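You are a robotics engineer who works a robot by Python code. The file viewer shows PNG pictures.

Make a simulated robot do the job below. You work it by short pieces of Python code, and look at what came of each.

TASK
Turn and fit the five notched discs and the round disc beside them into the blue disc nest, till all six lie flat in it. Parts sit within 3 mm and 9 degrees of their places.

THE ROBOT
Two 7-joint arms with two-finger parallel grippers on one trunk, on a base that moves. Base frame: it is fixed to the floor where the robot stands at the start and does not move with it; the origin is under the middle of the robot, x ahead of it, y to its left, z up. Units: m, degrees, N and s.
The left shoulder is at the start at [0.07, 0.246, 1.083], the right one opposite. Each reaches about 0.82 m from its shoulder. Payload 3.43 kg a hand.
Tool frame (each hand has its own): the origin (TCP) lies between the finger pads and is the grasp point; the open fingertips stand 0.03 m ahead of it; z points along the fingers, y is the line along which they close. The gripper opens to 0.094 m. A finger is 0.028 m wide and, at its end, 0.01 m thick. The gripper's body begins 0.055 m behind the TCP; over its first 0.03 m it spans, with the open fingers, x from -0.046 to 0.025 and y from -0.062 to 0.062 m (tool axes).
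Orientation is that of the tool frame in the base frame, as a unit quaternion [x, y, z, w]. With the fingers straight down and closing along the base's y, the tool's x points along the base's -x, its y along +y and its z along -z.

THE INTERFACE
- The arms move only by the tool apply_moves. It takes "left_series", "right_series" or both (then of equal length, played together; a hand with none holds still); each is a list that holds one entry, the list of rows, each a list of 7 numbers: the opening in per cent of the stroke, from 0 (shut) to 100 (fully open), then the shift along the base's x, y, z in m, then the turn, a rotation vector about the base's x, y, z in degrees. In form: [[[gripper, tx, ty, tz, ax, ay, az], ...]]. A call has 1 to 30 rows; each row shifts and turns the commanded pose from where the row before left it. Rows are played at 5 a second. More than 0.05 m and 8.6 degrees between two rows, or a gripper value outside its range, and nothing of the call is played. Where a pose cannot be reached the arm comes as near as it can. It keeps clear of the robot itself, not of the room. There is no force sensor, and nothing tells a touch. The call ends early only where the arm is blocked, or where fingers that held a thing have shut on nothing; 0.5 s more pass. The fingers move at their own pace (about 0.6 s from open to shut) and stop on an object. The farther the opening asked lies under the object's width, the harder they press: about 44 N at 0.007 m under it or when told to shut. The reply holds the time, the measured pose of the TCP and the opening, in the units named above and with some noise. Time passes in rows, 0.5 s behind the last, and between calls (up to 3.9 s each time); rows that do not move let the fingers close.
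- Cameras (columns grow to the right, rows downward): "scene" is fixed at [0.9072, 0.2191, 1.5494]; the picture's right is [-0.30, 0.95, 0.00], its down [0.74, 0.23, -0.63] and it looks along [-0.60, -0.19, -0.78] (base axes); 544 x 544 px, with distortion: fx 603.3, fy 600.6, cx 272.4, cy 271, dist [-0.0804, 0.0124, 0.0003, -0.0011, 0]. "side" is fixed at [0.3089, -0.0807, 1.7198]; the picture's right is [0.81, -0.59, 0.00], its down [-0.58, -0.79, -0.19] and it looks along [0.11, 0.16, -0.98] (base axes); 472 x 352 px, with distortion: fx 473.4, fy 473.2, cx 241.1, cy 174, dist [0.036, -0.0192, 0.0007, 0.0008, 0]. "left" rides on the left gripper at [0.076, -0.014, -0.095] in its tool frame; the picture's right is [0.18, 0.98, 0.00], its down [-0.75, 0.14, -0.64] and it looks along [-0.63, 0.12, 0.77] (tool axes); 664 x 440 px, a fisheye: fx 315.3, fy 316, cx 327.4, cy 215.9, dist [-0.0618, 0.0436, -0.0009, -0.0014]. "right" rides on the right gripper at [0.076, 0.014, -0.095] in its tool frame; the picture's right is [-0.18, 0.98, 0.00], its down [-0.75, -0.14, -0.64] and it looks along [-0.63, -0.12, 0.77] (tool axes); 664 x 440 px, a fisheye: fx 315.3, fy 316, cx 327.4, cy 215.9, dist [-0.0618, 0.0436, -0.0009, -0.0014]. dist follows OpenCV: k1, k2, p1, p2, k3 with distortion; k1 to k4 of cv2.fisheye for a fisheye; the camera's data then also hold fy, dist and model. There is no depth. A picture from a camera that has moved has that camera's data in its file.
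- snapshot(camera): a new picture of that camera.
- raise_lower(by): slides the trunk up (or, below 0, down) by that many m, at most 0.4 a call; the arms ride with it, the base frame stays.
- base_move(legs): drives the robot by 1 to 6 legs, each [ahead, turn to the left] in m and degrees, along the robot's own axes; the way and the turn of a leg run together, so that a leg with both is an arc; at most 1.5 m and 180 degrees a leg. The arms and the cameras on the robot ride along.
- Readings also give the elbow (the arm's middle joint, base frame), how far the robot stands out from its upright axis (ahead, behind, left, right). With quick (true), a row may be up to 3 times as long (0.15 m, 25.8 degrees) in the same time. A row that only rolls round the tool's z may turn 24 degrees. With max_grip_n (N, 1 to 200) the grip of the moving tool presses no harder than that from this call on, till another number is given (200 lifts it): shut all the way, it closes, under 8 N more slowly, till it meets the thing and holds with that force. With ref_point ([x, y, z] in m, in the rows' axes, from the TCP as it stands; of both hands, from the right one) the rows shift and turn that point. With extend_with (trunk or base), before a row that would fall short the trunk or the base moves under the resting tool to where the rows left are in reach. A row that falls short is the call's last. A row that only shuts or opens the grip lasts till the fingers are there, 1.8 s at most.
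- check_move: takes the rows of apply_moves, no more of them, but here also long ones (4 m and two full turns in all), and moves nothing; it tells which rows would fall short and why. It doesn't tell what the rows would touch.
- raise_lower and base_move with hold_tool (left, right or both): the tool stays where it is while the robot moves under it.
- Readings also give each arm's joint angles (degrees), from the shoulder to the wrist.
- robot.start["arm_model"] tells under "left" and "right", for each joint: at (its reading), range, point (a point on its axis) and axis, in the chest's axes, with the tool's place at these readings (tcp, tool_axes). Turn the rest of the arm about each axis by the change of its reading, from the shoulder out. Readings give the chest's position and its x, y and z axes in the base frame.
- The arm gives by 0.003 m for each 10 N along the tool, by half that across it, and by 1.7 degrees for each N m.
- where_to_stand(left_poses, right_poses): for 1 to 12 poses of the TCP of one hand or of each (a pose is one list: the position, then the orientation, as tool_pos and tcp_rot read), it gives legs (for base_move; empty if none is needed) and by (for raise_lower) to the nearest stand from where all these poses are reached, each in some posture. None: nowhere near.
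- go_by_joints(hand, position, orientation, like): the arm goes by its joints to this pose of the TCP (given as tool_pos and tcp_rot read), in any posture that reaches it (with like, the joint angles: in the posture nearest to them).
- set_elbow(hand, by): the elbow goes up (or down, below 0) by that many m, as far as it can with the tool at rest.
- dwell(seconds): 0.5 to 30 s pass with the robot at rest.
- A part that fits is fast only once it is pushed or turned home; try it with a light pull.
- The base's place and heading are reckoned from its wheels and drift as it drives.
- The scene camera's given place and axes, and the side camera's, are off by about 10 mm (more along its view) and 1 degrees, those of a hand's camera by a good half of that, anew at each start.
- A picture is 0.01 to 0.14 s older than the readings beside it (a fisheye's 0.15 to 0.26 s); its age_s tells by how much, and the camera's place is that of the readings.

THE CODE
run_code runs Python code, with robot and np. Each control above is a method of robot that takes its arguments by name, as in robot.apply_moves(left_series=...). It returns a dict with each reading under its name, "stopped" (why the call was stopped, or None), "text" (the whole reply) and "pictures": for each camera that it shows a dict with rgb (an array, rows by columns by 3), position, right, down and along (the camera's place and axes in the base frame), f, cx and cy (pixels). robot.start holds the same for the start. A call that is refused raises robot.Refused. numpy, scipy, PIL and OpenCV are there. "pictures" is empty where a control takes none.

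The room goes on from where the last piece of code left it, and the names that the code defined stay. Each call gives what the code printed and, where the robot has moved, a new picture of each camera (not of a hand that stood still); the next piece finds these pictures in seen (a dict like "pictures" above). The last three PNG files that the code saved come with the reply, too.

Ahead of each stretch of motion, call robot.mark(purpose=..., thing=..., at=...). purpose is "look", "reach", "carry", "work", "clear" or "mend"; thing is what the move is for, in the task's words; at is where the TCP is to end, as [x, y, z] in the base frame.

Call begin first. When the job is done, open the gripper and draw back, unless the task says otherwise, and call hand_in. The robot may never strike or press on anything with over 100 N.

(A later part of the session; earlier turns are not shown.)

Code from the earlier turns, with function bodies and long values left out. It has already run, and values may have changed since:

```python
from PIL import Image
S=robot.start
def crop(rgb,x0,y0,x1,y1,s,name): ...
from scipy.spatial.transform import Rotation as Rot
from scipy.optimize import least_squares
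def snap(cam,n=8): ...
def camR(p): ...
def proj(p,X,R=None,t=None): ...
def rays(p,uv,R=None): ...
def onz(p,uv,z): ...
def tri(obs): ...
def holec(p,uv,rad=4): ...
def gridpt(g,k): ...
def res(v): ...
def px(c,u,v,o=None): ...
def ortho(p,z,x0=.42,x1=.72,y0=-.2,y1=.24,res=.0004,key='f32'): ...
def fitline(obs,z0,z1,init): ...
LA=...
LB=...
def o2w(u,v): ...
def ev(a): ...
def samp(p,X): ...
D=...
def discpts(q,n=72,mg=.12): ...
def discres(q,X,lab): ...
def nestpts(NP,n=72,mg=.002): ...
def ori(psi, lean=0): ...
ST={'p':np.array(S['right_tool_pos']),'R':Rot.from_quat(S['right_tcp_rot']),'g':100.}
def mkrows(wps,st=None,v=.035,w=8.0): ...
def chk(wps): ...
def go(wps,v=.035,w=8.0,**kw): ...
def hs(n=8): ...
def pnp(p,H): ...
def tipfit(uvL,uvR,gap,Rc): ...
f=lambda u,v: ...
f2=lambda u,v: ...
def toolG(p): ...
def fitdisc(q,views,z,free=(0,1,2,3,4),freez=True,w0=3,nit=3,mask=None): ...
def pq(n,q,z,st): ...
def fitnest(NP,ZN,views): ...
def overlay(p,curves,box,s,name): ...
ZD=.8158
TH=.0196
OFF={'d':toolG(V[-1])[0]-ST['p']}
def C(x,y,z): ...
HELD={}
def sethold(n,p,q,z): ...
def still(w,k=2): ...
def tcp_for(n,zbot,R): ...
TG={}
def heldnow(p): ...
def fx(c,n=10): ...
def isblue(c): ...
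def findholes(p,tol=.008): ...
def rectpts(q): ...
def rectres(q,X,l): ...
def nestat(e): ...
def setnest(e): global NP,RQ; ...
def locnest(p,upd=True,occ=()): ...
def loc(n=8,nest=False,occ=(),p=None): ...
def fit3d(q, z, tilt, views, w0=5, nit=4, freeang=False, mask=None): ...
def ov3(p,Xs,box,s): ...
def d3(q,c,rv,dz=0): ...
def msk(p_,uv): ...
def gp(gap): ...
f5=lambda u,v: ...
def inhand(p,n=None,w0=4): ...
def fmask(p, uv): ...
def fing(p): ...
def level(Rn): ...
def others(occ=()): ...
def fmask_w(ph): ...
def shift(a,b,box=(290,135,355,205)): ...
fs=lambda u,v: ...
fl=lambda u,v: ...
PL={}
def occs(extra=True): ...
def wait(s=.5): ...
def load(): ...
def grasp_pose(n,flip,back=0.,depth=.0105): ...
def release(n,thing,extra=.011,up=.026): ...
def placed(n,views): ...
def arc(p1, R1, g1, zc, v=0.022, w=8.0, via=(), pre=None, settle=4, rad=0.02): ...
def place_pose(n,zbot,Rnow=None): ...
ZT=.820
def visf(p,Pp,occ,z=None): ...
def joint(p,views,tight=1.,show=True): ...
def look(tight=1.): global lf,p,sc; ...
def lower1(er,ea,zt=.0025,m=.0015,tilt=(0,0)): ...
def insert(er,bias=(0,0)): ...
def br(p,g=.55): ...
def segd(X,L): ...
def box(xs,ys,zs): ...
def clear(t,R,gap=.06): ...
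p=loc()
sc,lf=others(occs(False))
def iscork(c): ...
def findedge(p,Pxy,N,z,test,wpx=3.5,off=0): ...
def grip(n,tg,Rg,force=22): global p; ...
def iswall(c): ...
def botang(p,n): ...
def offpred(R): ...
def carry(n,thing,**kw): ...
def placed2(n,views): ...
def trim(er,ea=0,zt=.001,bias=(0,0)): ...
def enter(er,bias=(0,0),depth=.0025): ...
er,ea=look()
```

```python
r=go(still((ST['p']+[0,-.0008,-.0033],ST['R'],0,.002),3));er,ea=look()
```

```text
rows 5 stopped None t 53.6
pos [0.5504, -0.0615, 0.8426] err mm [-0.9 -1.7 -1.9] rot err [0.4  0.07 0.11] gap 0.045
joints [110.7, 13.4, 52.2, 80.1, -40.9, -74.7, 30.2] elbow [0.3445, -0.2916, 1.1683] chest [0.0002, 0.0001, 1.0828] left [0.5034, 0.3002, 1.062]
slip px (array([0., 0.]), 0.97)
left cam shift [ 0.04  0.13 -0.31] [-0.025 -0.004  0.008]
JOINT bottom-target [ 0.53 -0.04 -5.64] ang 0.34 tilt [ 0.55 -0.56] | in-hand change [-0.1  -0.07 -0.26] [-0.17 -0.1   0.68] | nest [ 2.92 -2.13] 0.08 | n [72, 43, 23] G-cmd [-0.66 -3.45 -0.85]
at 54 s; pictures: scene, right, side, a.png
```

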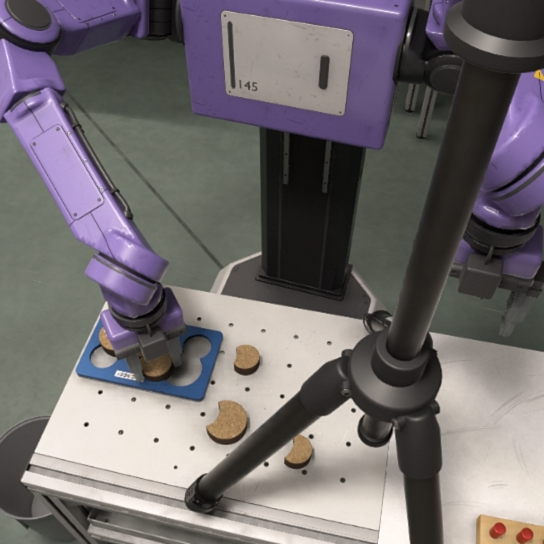

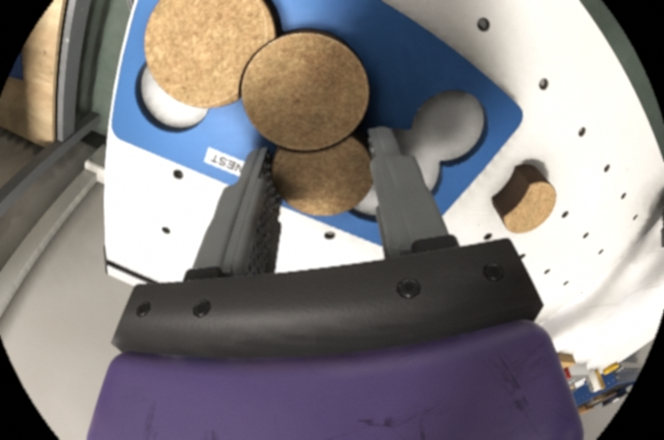

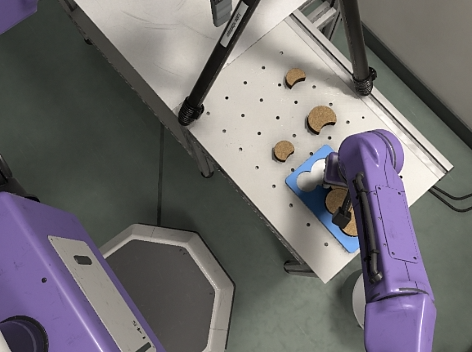

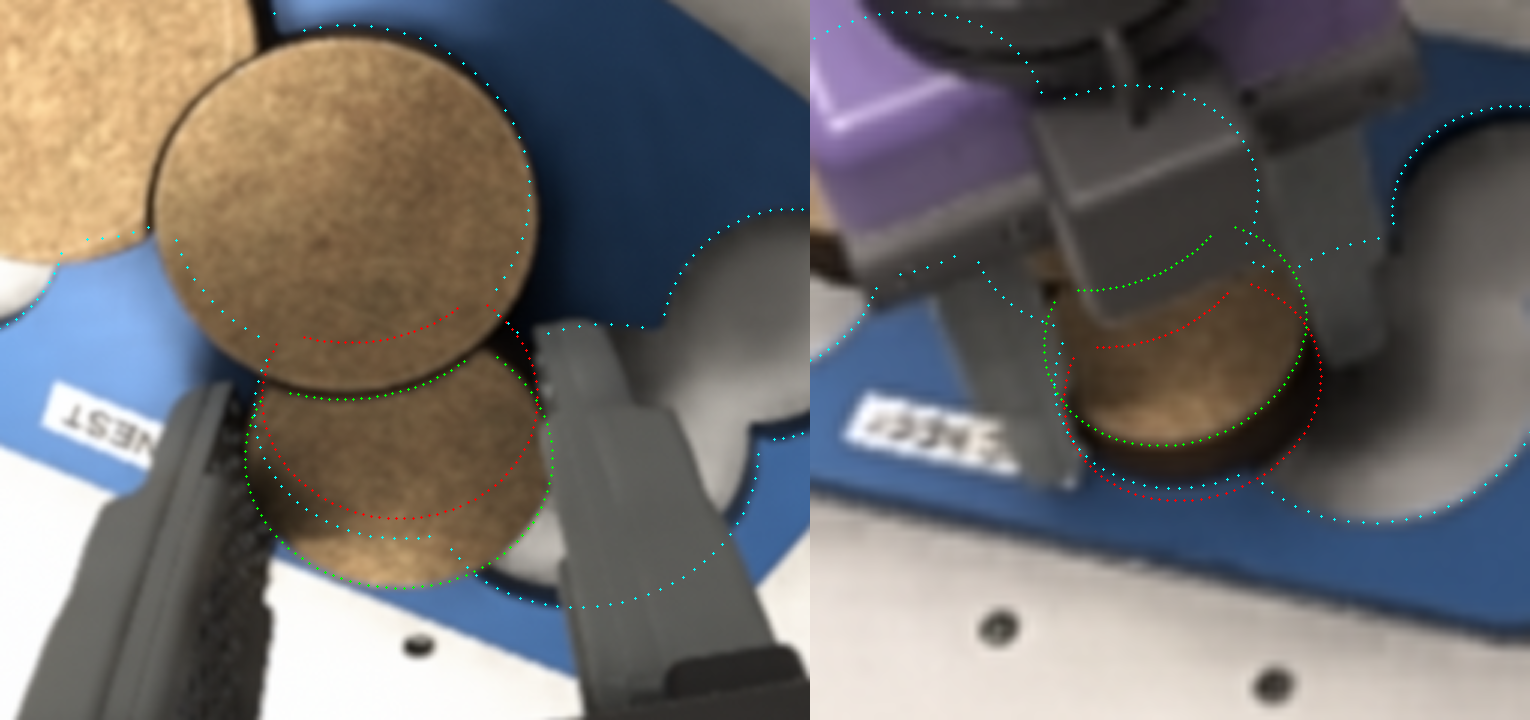

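```python
AM=S['arm_model']['right']
def fk(j,chest=np.array([.0005,0,1.0828])):
    Rm=np.eye(3);tt=np.zeros(3);pts=[];ax=[]
    for k in range(7):
        a=np.array(AM['axis'][k]);a/=np.linalg.norm(a);pt=np.array(AM['point'][k]);pts.append(Rm@pt+tt+chest);ax.append(Rm@a)
        Rk=Rot.from_rotvec(a*np.radians(j[k]-AM['at'][k])).as_matrix();tt=tt+Rm@(pt-Rk@pt);Rm=Rm@Rk
    return Rm@AM['tcp']+tt+chest,Rot.from_matrix(Rm@np.array(AM['tool_axes']).T),np.array(pts),np.array(ax)
def ik(t,R,j0):
    def rr(j):
        a,b,_,_=fk(j);return np.r_[(a-t)*1e3,np.degrees((b*R.inv()).as_rotvec())*3,(j-j0)*.01]
    s=least_squares(rr,j0);return s.x,np.abs(s.fun[:6]).max()
j=np.array(ST['r']['right_joint angles']);t_,R_,pts,ax=fk(j);print(t_,ST['p'])
def ring(c,a,r,n=24):
    u=np.cross(a,[.3,.2,.9]);u/=np.linalg.norm(u);w=np.cross(a,u);th=np.linspace(0,2*np.pi,n,endpoint=False);return c+r*(np.cos(th)[:,None]*u+np.sin(th)[:,None]*w)
def wristpts(j):
    _,_,pts,ax=fk(j);w=pts[5]
    return np.concatenate([ring(w+ax[5]*s,ax[5],.046) for s in(-.02,0,.02,.045)]),np.concatenate([ring(w-ax[4]*s,ax[4],.045) for s in np.arange(0,.25,.03)])
sd=fx('side',4);wp,fp=wristpts(j);t,R=toolG(p)
Xs=[(wp+[-.001,-.003,0],(255,255,0)),(fp,(0,255,0)),(t+R.apply([[x,y,z] for x in(-.028,.028) for y in np.linspace(-.056,.056,12) for z in(-.115,-.05)]),(255,0,0)),(t+R.apply([[x,y,z] for x in(.05,.1) for y in np.linspace(-.01,.04,6) for z in(-.125,-.075)]),(0,255,255))]
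Image.fromarray(np.hstack([ov3(sc,Xs,(30,200,230,400),4),ov3(sd,Xs,(272,90,472,290),4)])).save('a.png')
def clear2(t,R,j0,gap=.06):
    j,e=ik(t-offpred(R),R,j0);wp,fp=wristpts(j);o=clear(t,R,gap);o['wrist']=round(min(segd(wp,L).min() for L in(LA,LB))*1e3);o['fore']=round(min(segd(fp,L).min() for L in(LA,LB))*1e3);return o,j.round(0),e.round(2)
tg,Rg=grasp_pose('L1',False)
for dz in(0,.02,.04):print(clear2(tg+[0,0,dz],Rg,j,.068))
```

```text
[ 0.55128165 -0.06046562  0.8422927 ] [ 0.55132397 -0.05979781  0.84447742]
({'fing': 29, 'body': 30, 'box': 57, 'cam': 118, 'neck': 49, 'wristc': 111, 'wrist': 47, 'fore': 108}, array([ 93., -16.,  62.,  31., -35., -94., -14.]), np.float64(0.01))
({'fing': 29, 'body': 31, 'box': 56, 'cam': 122, 'neck': 51, 'wristc': 116, 'wrist': 52, 'fore': 111}, array([ 95., -15.,  63.,  32., -34., -96., -13.]), np.float64(0.01))
({'fing': 29, 'body': 34, 'box': 56, 'cam': 126, 'neck': 55, 'wristc': 121, 'wrist': 57, 'fore': 114}, array([ 97., -15.,  64.,  33., -33., -98., -12.]), np.float64(0.01))
at 54 s; pictures: a.png
```

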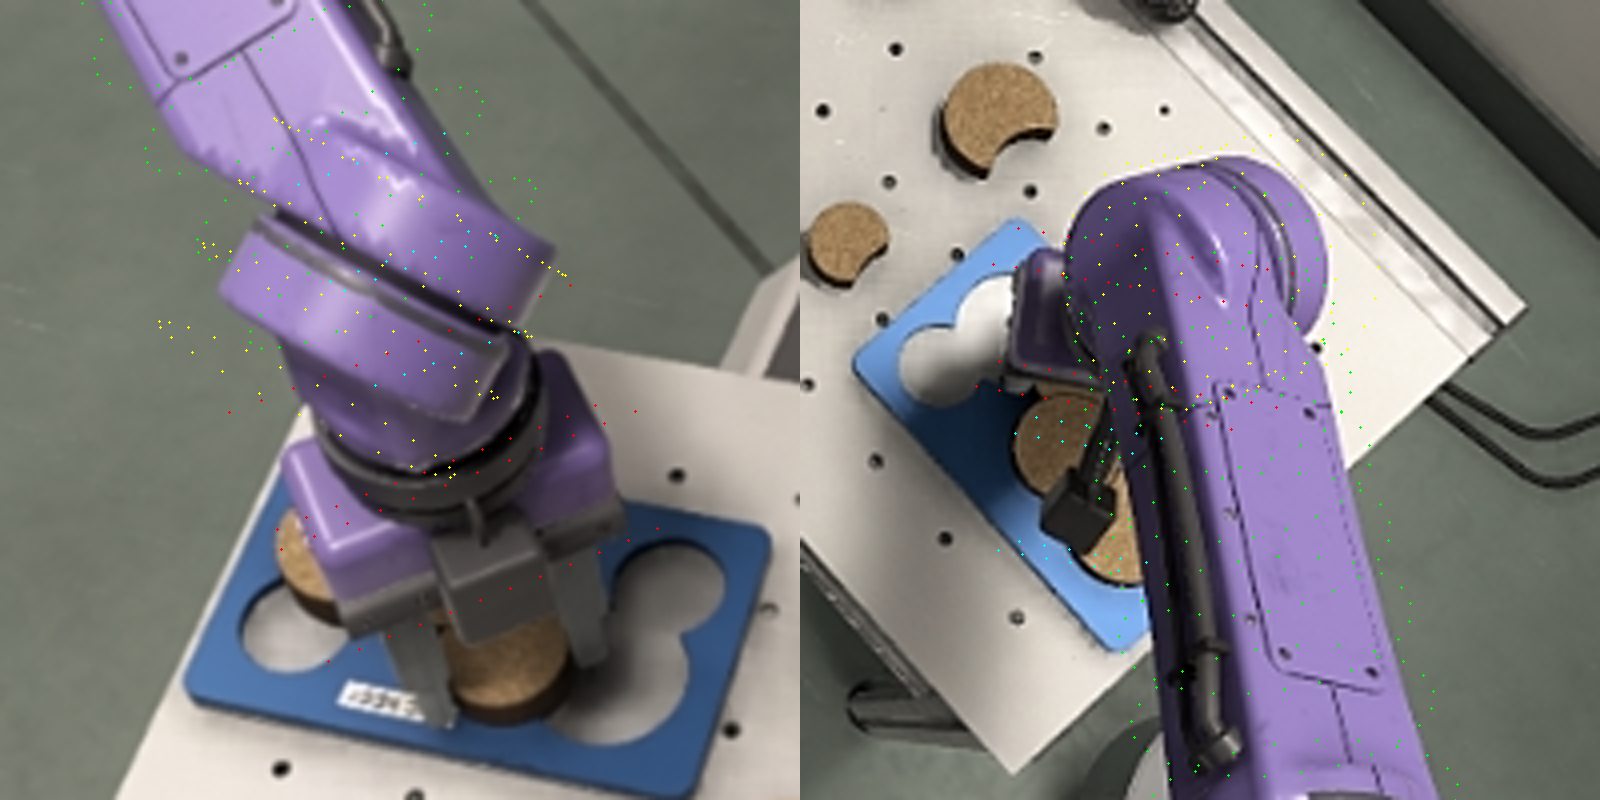

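```python
def reach(n,thing,tg,Rg,gap,**kw):
    global p,sc,lf,sd
    OFF['d']=offpred(Rg)+[.0005,0,0];OFF['m']=OFF['d']+[.0005,.001,.001];OFF['R']=Rot.from_rotvec(np.radians([.25,.4,.15]));Rc_=OFF['R'].inv()*Rg
    W=arc(C(*tg)+[0,0,.018],Rc_,gp(gap),max(.872,C(*tg)[2]+.028),v=.028,**kw);txt=robot.check_move(right_series=[mkrows(W)])['text'];print(len(W),txt);assert 'every row' in txt
    robot.mark(purpose='reach',thing=thing,at=list(map(float,C(*tg))));r=go(W)
    p=loc();sc=fx('scene');locnest(sc,True,occs(False));sd=fx('side')
    qq,z,st,_=fitdisc(D[n],[p],ZD,free=(0,1,2,3,4),freez=False);pq(n,qq,z,st);pq(n,D[n],ZD,'map')
    print('to go',np.round((tg-toolG(p)[0])*1e3,1))
release('M','medium notched disc',up=.02)
reach('L1','large notched disc (deep notch)',tg,Rg,.068)
for n in PL:placed2(n,[sc])
```

```text
rows 3 stopped None t 55.2
pos [0.551, -0.0612, 0.8637] err mm [-0.3 -1.4 -0.8] rot err [0.4  0.07 0.11] gap 0.0559
joints [113.0, 13.8, 52.5, 80.7, -38.6, -76.5, 30.4] elbow [0.342, -0.2931, 1.1789] chest [0.0002, 0.0001, 1.0828] left [0.5033, 0.3002, 1.062]
12 every row is in reach
rows 12 stopped None t 57.7
pos [0.6012, 0.0637, 0.8564] err mm [-0.4  0.3 -0.9] rot err [0.41 0.39 0.05] gap 0.0668
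joints [95.3, -14.2, 63.1, 33.7, -34.9, -94.5, -12.8] elbow [0.3462, -0.1501, 1.0945] chest [0.0006, -0.0008, 1.0836] left [0.5033, 0.3003, 1.062]
pnp (13, np.float64(0.095)) toolG [601.1   59.82 856.41] G-cmd [-0.54 -3.59 -0.89] G-meas [-0.1  -3.88  0.01] rot [0.63 0.18 0.34]
holes 17 edges 40 54 mad 0.08 nest [ 2.75 -2.24] 0.21 bias -0.02
L1 [602.31  60.68  27.8 ] -94.9 [34.34 23.5 ] 0.8158 (np.float64(0.17), 104)
L1 [602.12  60.61  27.76] -94.5 [34.97 23.5 ] 0.8158 map
to go [  0.9  -1.2 -17.6]
R off [-0.13 -0.1 ] r 24.68 ang 0.0 (np.float64(0.24), 64)
L2 off [0.05 0.14] r 27.73 ang 4.7 (np.float64(0.12), 116)
M off [0.83 0.2 ] r 22.71 ang -1.4 (np.float64(0.11), 114)
at 58 s; pictures: scene, right, side
```

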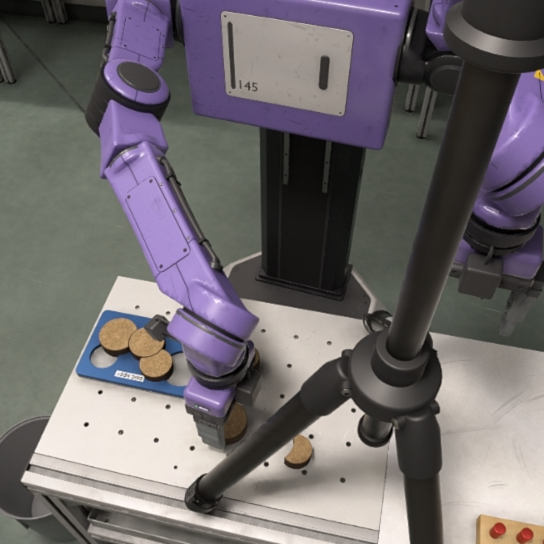

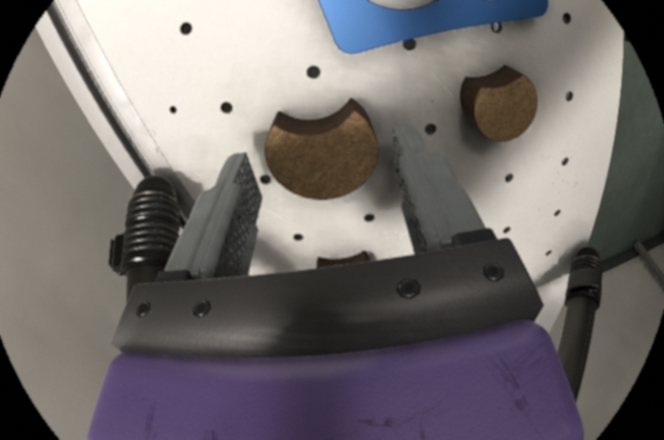

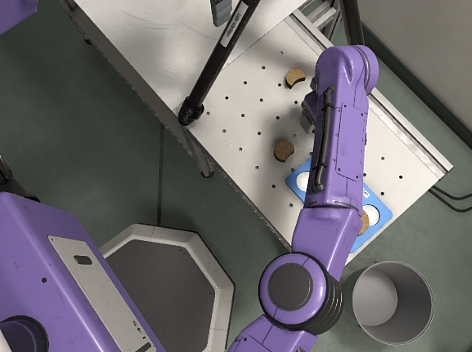

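```python
D['L1'][4]=.0347
grip('L1',tg,Rg);botang(p,'L1')
```

```text
rows 6 stopped None t 59.7
pos [0.6025, 0.0608, 0.8386] err mm [-0.  -1.4 -1.1] rot err [ 0.15  0.52 -0.25] gap 0.0549
joints [92.8, -16.0, 61.9, 29.9, -35.0, -94.4, -13.9] elbow [0.3402, -0.1431, 1.082] chest [0.0006, -0.0008, 1.0836] left [0.5033, 0.3003, 1.062]
pnp (11, np.float64(0.107)) toolG [602.69  57.76 838.44] G-cmd [ 0.18 -4.44 -1.25] G-meas [ 0.19 -3.04 -0.16] rot [ 0.29  0.39 -0.01]
L1 [603.18  60.89  27.76] -95.0 [34.7 23.5] 0.8158 (np.float64(0.38), 105)
held in tool [-3.29 -0.3  22.62] [1.    0.002 0.006]
bottom edge: d [-0.11 -0.04] 0.78 bias -0.09 [ 9 48]
at 60 s; pictures: scene, right, side, a.png
```

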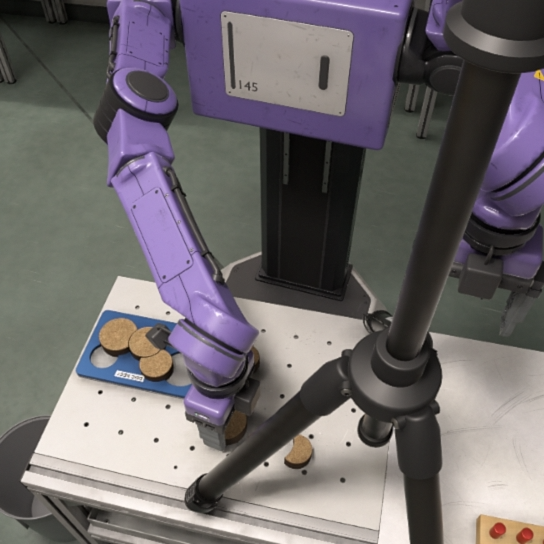

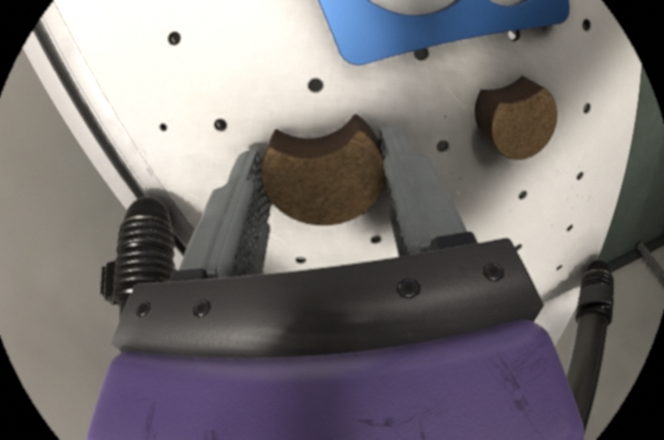

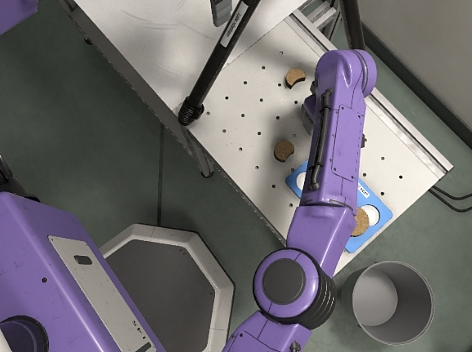

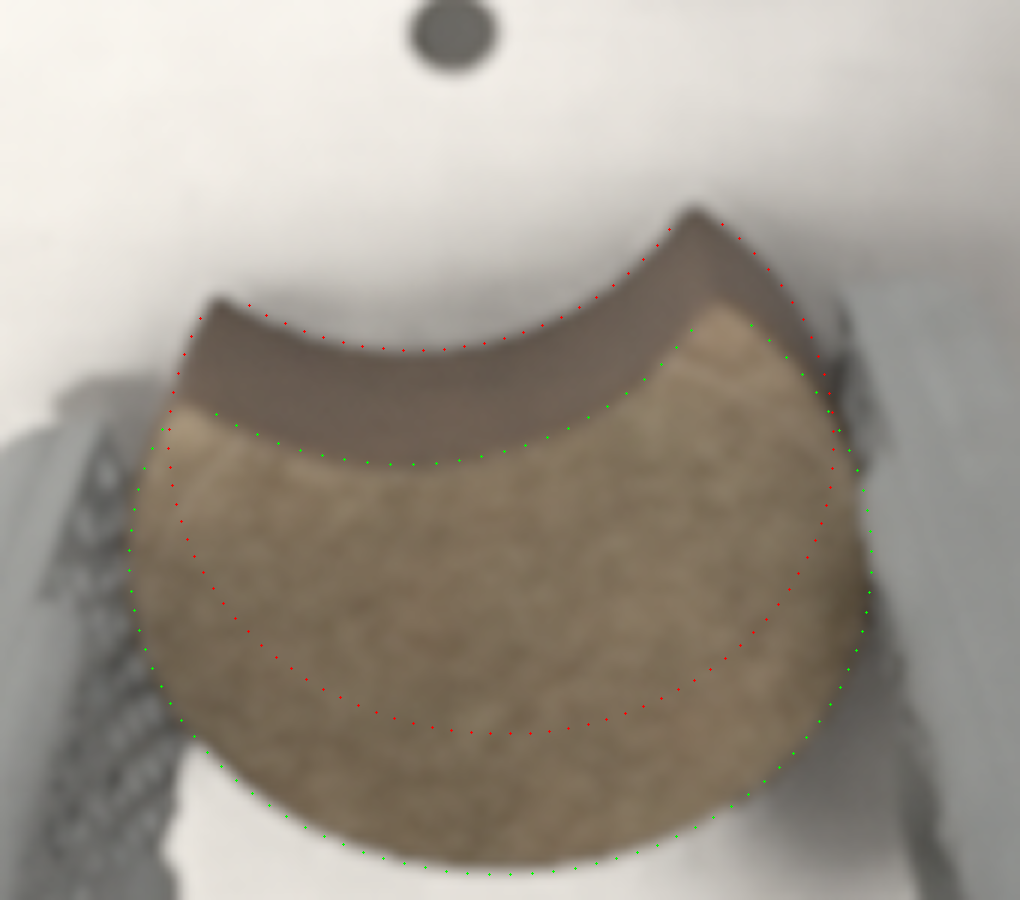

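```python
HELD['a']=Rot.from_rotvec(HELD['up']*np.radians(.5)).apply(HELD['a'])
r=carry('L1','large notched disc (deep notch)',pre=np.array([-.002,0]))
er,ea=look();placed2('M',[p]);placed2('R',[p])
```

```text
13 every row is in reach
rows 13 stopped None t 62.4
pos [0.5432, -0.0257, 0.8655] err mm [ 0.2 -0.6 -2.2] rot err [-0.08  0.44 -0.43] gap 0.0549
joints [104.5, 12.9, 65.4, 77.6, -45.3, -87.8, -20.0] elbow [0.3521, -0.2878, 1.1461] chest [0.0007, -0.0008, 1.0837] left [0.5035, 0.3003, 1.0619]
slip px (array([0., 0.]), 0.98)
left cam shift [-0.17 -0.1  -0.24] [-0.008 -0.039  0.01 ]
JOINT bottom-target [ 0.05  0.49 18.03] ang -0.9 tilt [-0.25  0.14] | in-hand change [ 0.16  0.06 -0.38] [-0.01  0.24  0.15] | nest [ 2.98 -2.13] 0.05 | n [59, 22, 70] G-cmd [ 1.4  -4.85 -1.14]
M off [ 0.49 -0.17] r 22.76 ang -0.9 (np.float64(0.16), 116)
R off [-0.59 -0.23] r 25.24 ang 0.0 (np.float64(0.07), 63)
at 62 s; pictures: scene, right, side, a.png
```

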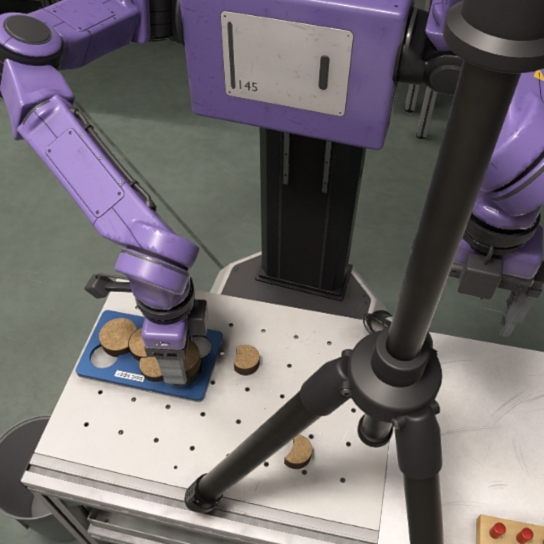

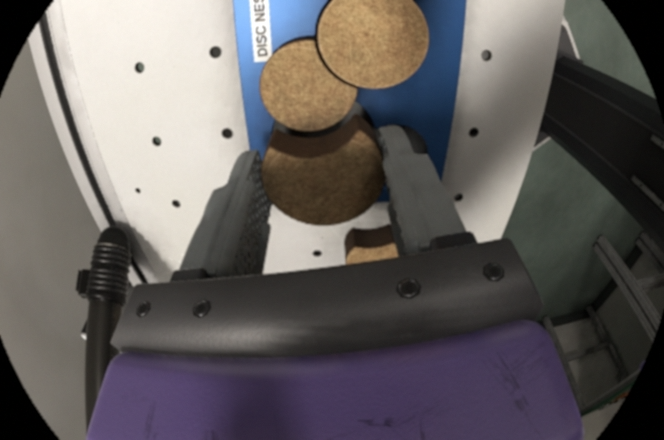

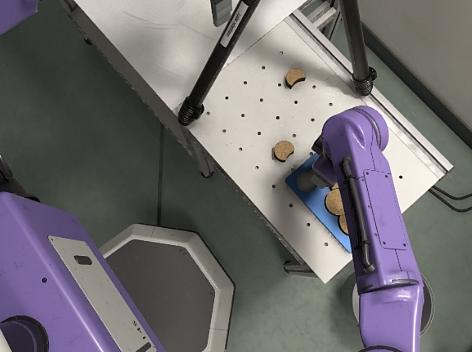

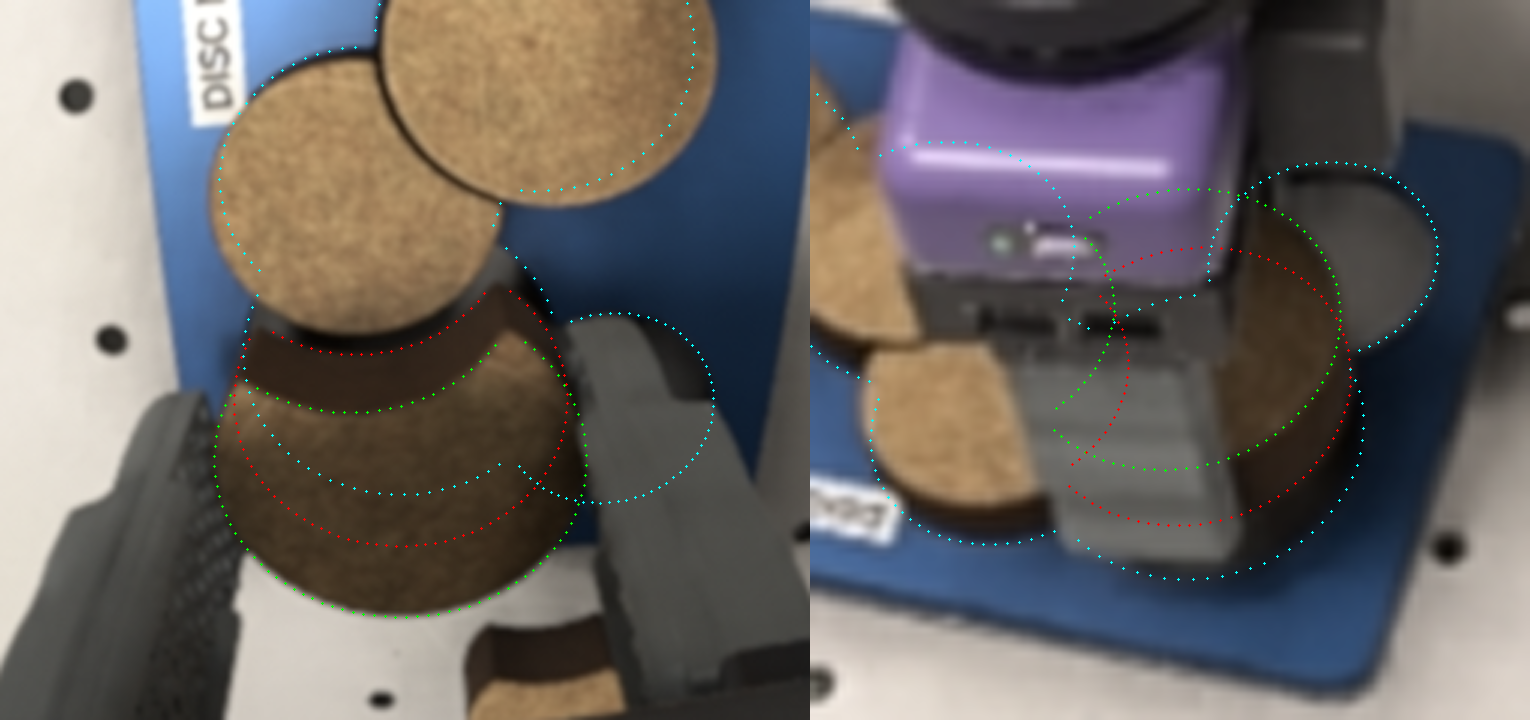

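```python
def lower1(er,ea,zt=.0016,m=.0014,bias=(0,0)):
    n=HELD['n'];aw=-np.r_[ev(TG[n][2]),0];dR=Rot.from_rotvec(np.radians([0,0,-ea]));R=dR*ST['R']
    b=(OFF['R']*ST['R']).apply(HELD['c']-HELD['up']*TH);base=ST['p']-er+b-dR.apply(b)+np.r_[bias,0]
    return go([(base+aw*m+[0,0,er[2]-.002],R,0),(base+aw*m+[0,0,.011],R,0,.006),(base+[0,0,.0065],R,0)]+still((base+[0,0,zt],R,0,.002),4))
r=lower1(er,-.55);er,ea=look();placed2('M',[p])
```

```text
rows 10 stopped None t 64.5
pos [0.5421, -0.0274, 0.8507] err mm [-0.9 -1.8 -0.6] rot err [-0.17  0.52 -0.31] gap 0.0549
joints [103.2, 12.6, 64.5, 77.4, -46.8, -86.0, -21.0] elbow [0.3539, -0.2819, 1.138] chest [0.0006, -0.0009, 1.0837] left [0.5034, 0.3003, 1.062]
slip px (array([0., 0.]), 0.98)
left cam shift [-0.05 -0.01 -0.6 ] [-0.028 -0.029  0.022]
JOINT bottom-target [-0.06  0.45  2.2 ] ang -0.21 tilt [-0.29  0.27] | in-hand change [ 0.19  0.05 -0.34] [-0.13  0.25  0.11] | nest [ 2.98 -2.13] 0.1 | n [58, 22, 75] G-cmd [ 1.33 -4.36 -0.5 ]
M off [ 0.43 -0.11] r 22.68 ang -0.7 (np.float64(0.15), 119)
at 65 s; pictures: scene, right, side, a.png
```

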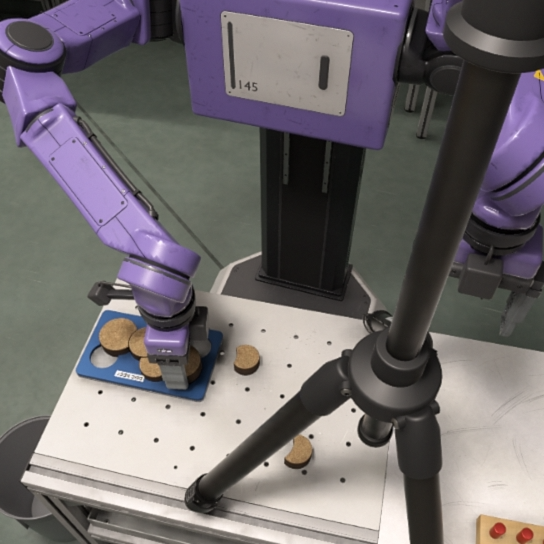

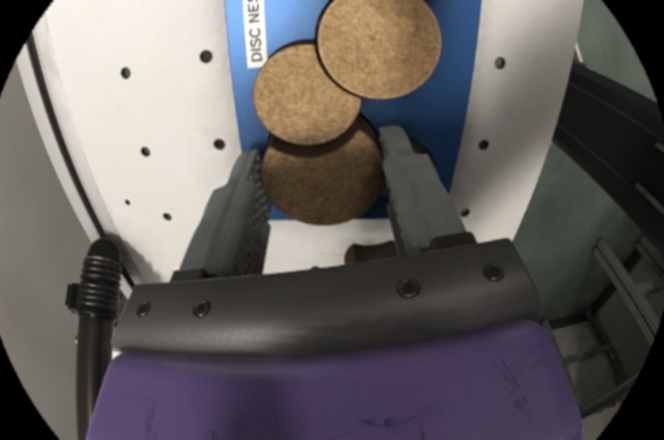

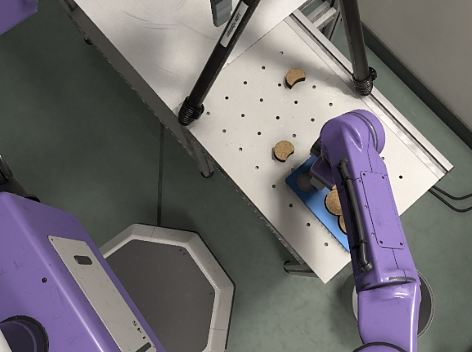

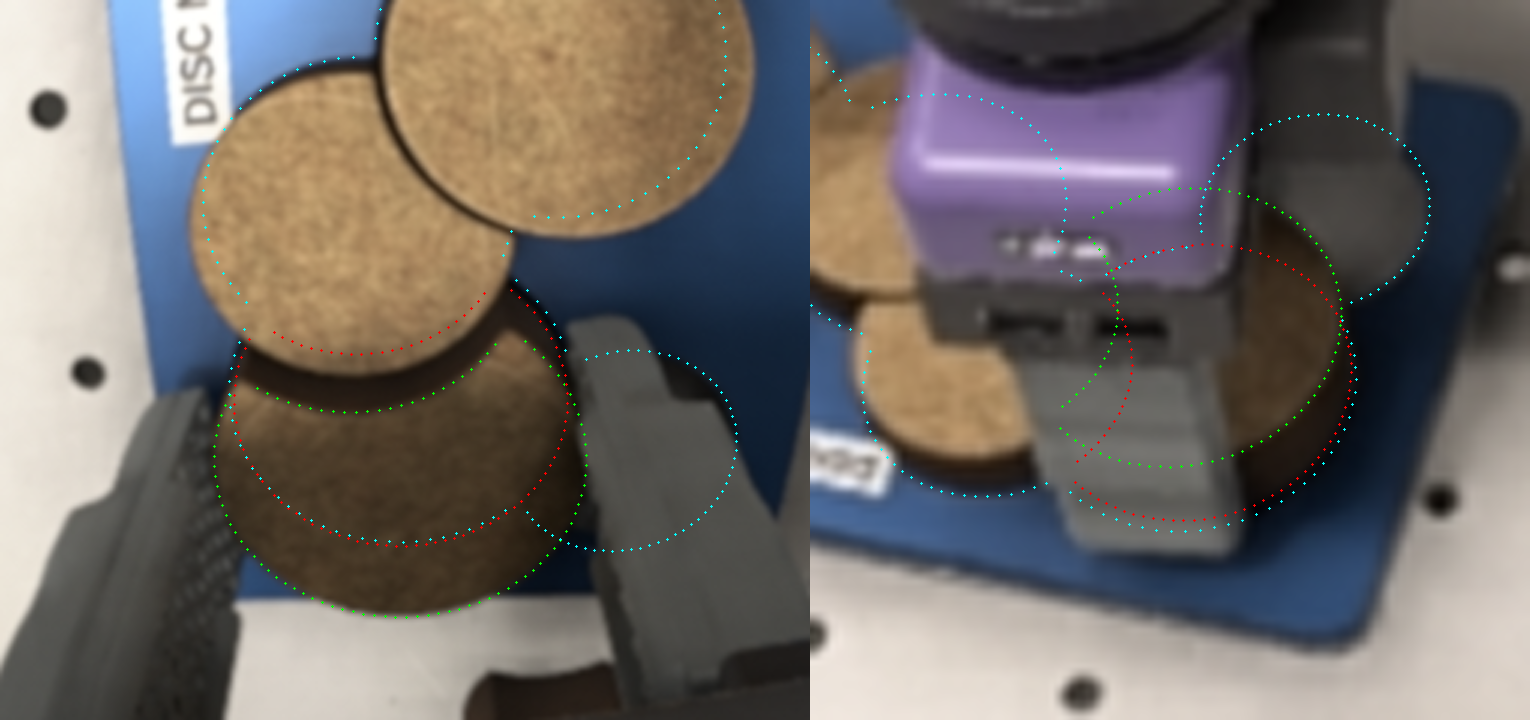

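```python
def enter(er,bias=(0,0),depth=.0022):
    p0_=ST['p'].copy();d=np.r_[-er[:2]+bias,0]
    return go([(p0_+d-[0,0,max(0,er[2]-.001)],ST['R'],0)]+still((p0_+d-[0,0,er[2]+depth],ST['R'],0,.0012),3))
r=enter(er,(0,-.00015));er,ea=look()
```

```text
rows 7 stopped None t 66.0
pos [0.5421, -0.027, 0.8459] err mm [-0.9 -0.8 -1. ] rot err [-0.17  0.52 -0.31] gap 0.0549
joints [102.8, 12.6, 64.3, 77.4, -47.3, -85.4, -21.2] elbow [0.3534, -0.2863, 1.1356] chest [0.0006, -0.0008, 1.0837] left [0.5033, 0.3003, 1.062]
slip px (array([0., 0.]), 0.98)
left cam shift [ 0.08 -0.11 -0.54] [-0.003 -0.013  0.028]
JOINT bottom-target [-0.05 -0.53 -2.75] ang 0.03 tilt [-0.35  0.15] | in-hand change [ 0.26  0.04 -0.33] [-0.07  0.28 -0.03] | nest [ 2.97 -2.13] 0.1 | n [42, 20, 73] G-cmd [ 1.17 -4.64 -1.03]
at 66 s; pictures: scene, right, side, a.png
```

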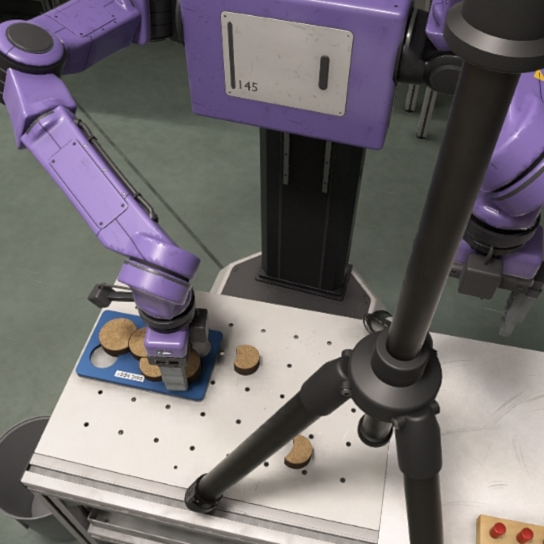

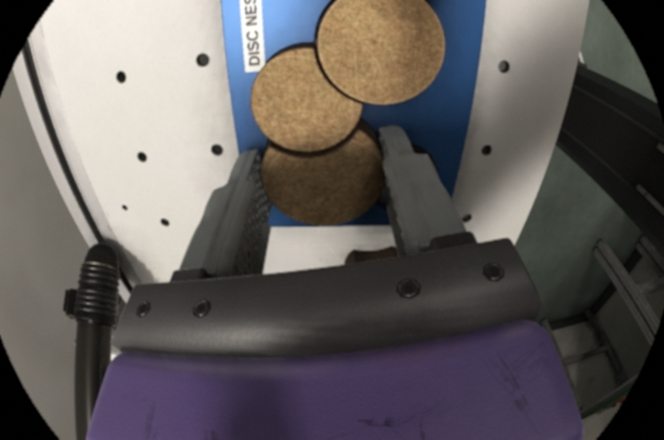

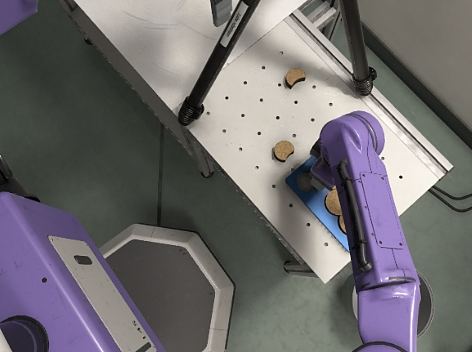

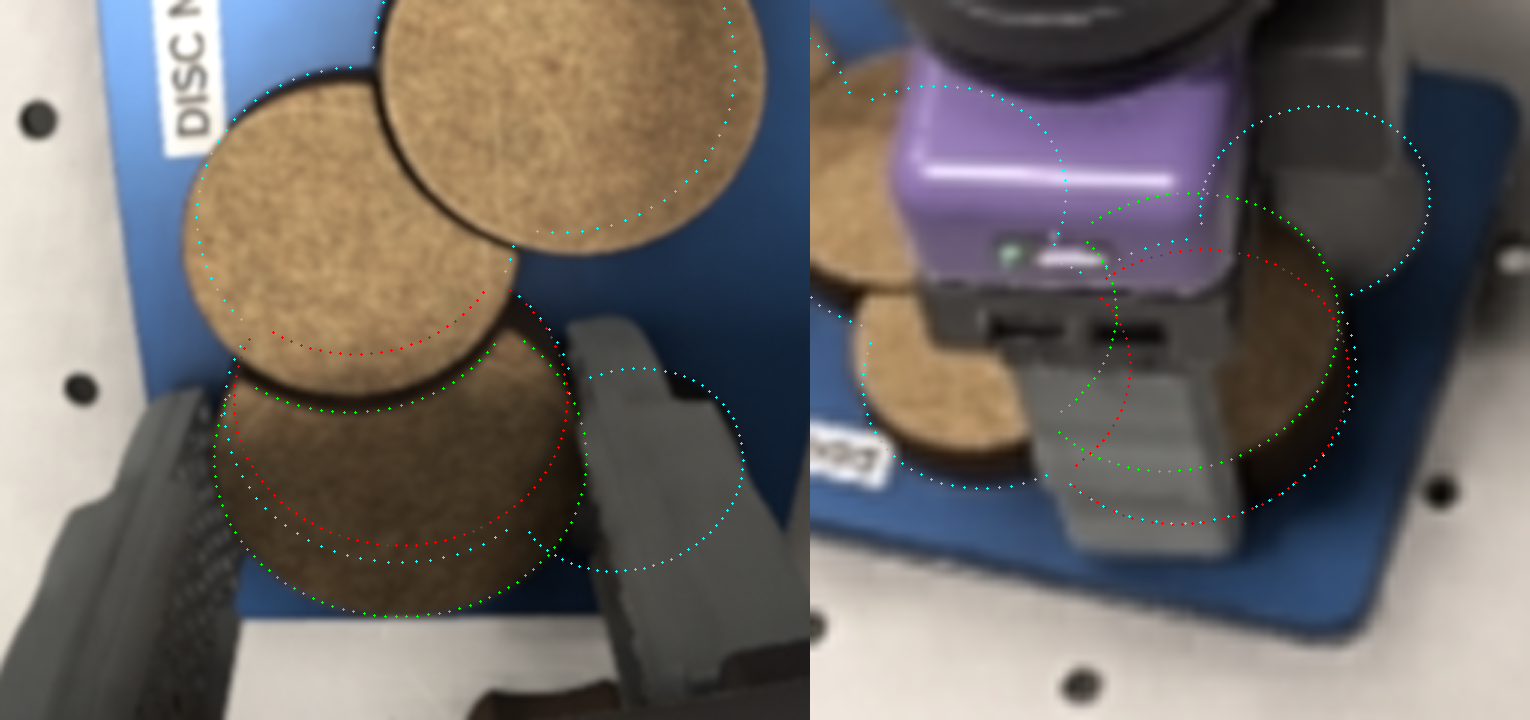

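```python
r=go(still((ST['p']+[.0001,.0002,-.0032],ST['R'],0,.002),1))
release('L1','large notched disc (deep notch)',up=.02)
D['S2'][:5]=[.5036,.0541,.01985,np.radians(-79.5),.0412]
tg,Rg=grasp_pose('S2',False,back=.001)
reach('S2','small notched disc (shallow notch)',tg,Rg,.053)
for n in ['L1']:placed2(n,[sc,p])
```

```text
rows 3 stopped None t 66.8
pos [0.5427, -0.0269, 0.8423] err mm [-0.4 -0.9 -1.4] rot err [-0.17  0.52 -0.31] gap 0.0549
joints [102.6, 12.5, 64.1, 77.2, -47.5, -85.1, -21.4] elbow [0.3517, -0.2819, 1.1343] chest [0.0006, -0.0009, 1.0837] left [0.5034, 0.3002, 1.062]
rows 3 stopped None t 68.1
pos [0.5419, -0.0267, 0.8627] err mm [-1.2 -0.7 -1. ] rot err [ 0.22  0.08 -0.31] gap 0.0648
joints [105.1, 13.2, 64.3, 78.6, -45.8, -86.1, -20.8] elbow [0.351, -0.2847, 1.1468] chest [0.0005, -0.0008, 1.0837] left [0.5032, 0.3003, 1.062]
10 every row is in reach
rows 10 stopped None t 70.1
pos [0.5021, 0.0567, 0.8565] err mm [-0.8 -1.2 -0.8] rot err [0.07 0.55 0.04] gap 0.051
joints [104.2, 1.8, 65.6, 75.8, -44.7, -84.8, -8.5] elbow [0.3535, -0.2264, 1.1434] chest [0.0006, 0.0007, 1.0831] left [0.5034, 0.3002, 1.0619]
pnp (10, np.float64(0.121)) toolG [503.33  53.08 857.  ] G-cmd [ 0.46 -4.79 -0.3 ] G-meas [ 1.23 -3.62  0.5 ] rot [0.32 0.65 0.34]
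holes 20 edges 44 89 mad 0.07 nest [ 3.02 -2.23] 0.04 bias 0.0
S2 [503.57  54.48  19.59] -80.4 [41.47 29.  ] 0.8158 (np.float64(0.19), 109)
S2 [503.6   54.1   19.85] -79.5 [41.2 29. ] 0.8158 map
to go [  0.5   0.  -18.2]
L1 off [-0.28 -0.32] r 27.76 ang 2.6 (np.float64(0.21), 164)
at 70 s; pictures: scene, right, side
```

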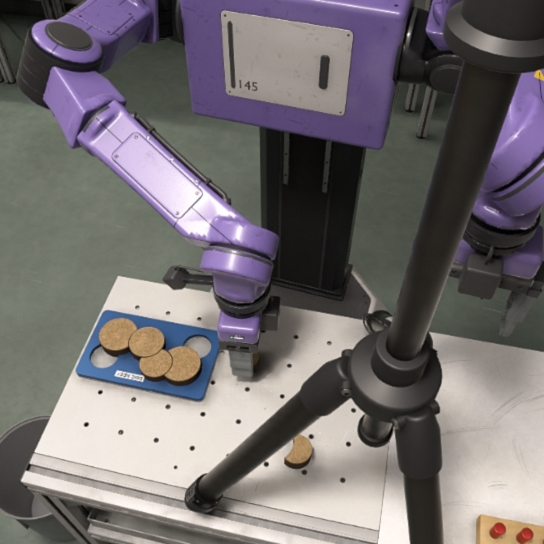

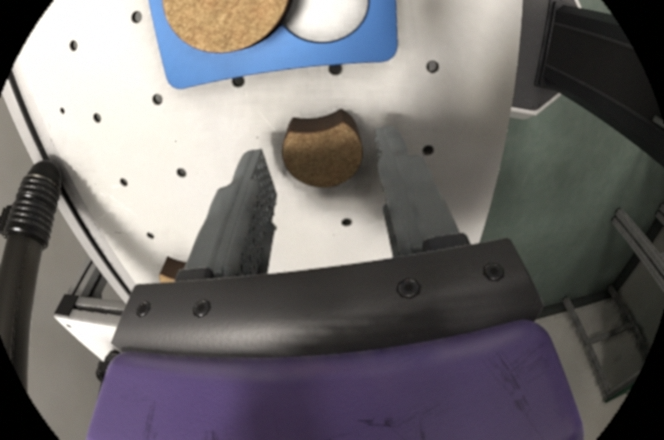

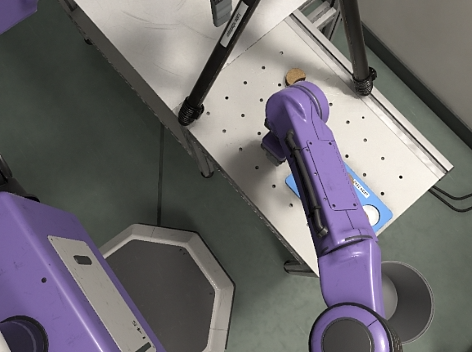

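```python
grip('S2',tg,Rg);botang(p,'S2')
tp,RG=place_pose('S2',ZT+.005);print(clear2(tp,RG,np.array(ST['r']['right_joint angles'])))
```

```text
rows 6 stopped None t 72.2
pos [0.5021, 0.0581, 0.8375] err mm [-1.2  0.2 -1.6] rot err [-0.06  0.37 -0.1 ] gap 0.0388
joints [102.9, 1.0, 64.1, 75.2, -46.5, -82.4, -8.7] elbow [0.3571, -0.2234, 1.1355] chest [0.0006, 0.0008, 1.0831] left [0.5033, 0.3003, 1.062]
pnp (10, np.float64(0.122)) toolG [504.03  53.11 838.65] G-cmd [ 0.71 -4.8  -0.45] G-meas [ 1.93 -4.99  1.15] rot [0.15 0.5  0.19]
S2 [504.11  55.24  19.85] -80.3 [41.2 29. ] 0.8158 (np.float64(0.25), 79)
held in tool [-2.17 -0.42 22.84] [1.    0.011 0.003]
bottom edge: d [-0.04  0.03] 0.78 bias 0.29 [16 48]
({'fing': 160, 'body': 161, 'box': 204, 'cam': 153, 'neck': 177, 'wristc': 240, 'wrist': 176, 'fore': 224}, array([ 99.,  19.,  76.,  89., -53., -94., -74.]), np.float64(0.0))
at 72 s; pictures: scene, right, side, a.png
```

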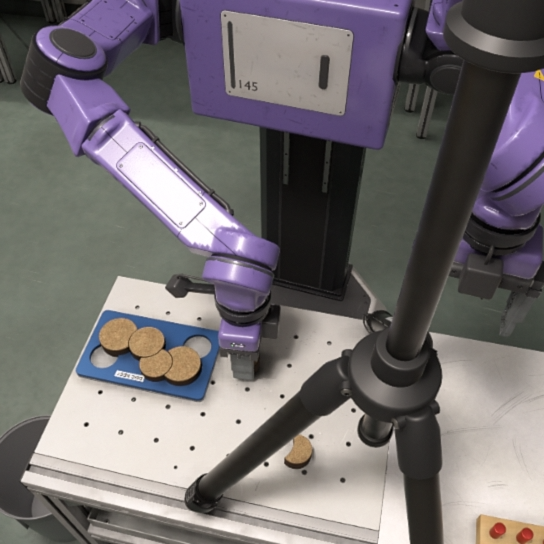

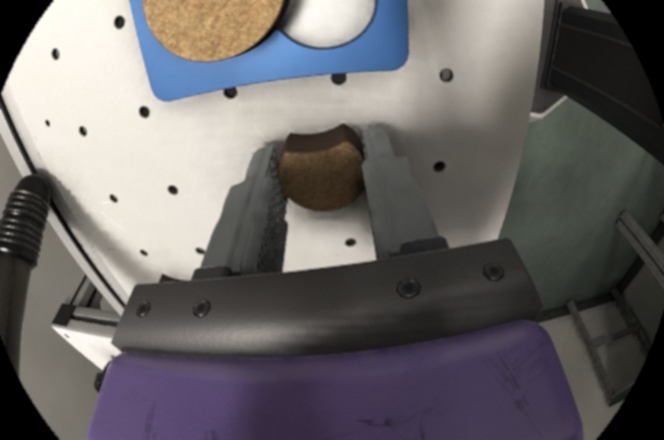

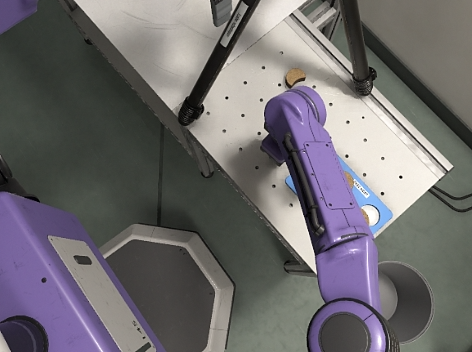

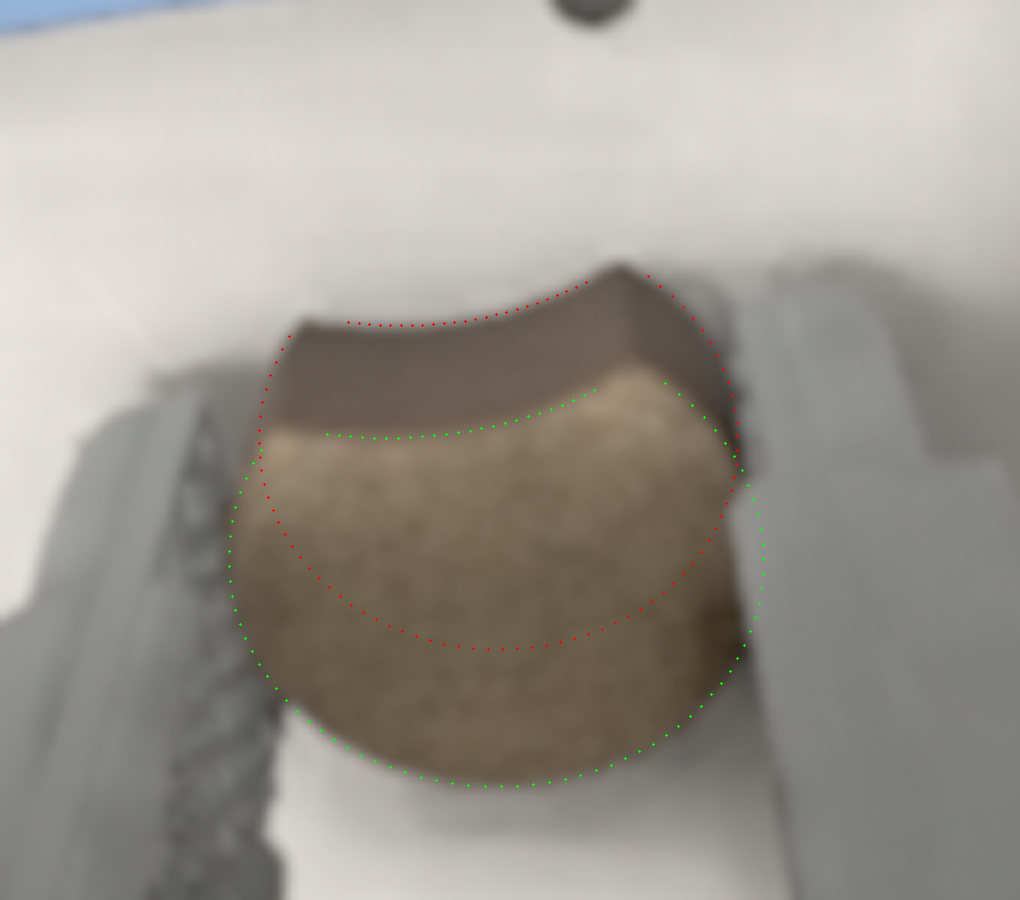

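```python
HELD['a']=Rot.from_rotvec(HELD['up']*np.radians(.5)).apply(HELD['a']);D['S2'][2]=.01975
r=carry('S2','small notched disc (shallow notch)')
er,ea=look();placed2('L1',[p])
```

```text
20 every row is in reach
rows 20 stopped None t 76.3
pos [0.5026, -0.018, 0.8656] err mm [ 0.6  0.2 -2.3] rot err [-0.19  0.28 -0.14] gap 0.0388
joints [97.6, 18.9, 76.6, 88.7, -54.3, -95.2, -72.6] elbow [0.35, -0.3105, 1.1131] chest [0.0006, 0.0007, 1.0829] left [0.5033, 0.3002, 1.062]
slip px (array([ 0.   , -0.125]), 0.62)
left cam shift [ 0.14  0.01 -0.35] [-0.017  0.007  0.01 ]
JOINT bottom-target [ 0.38 -0.32 17.52] ang 0.68 tilt [-0.25 -0.13] | in-hand change [-0.01  0.01 -0.02] [ 0.02 -0.02 -0.13] | nest [ 3.01 -2.11] 0.15 | n [39, 28, 0] G-cmd [ 3.41 -3.13 -1.28]
L1 off [-0.33 -0.48] r 27.63 ang 0.5 (np.float64(0.12), 106)
at 76 s; pictures: scene, right, side, a.png
```

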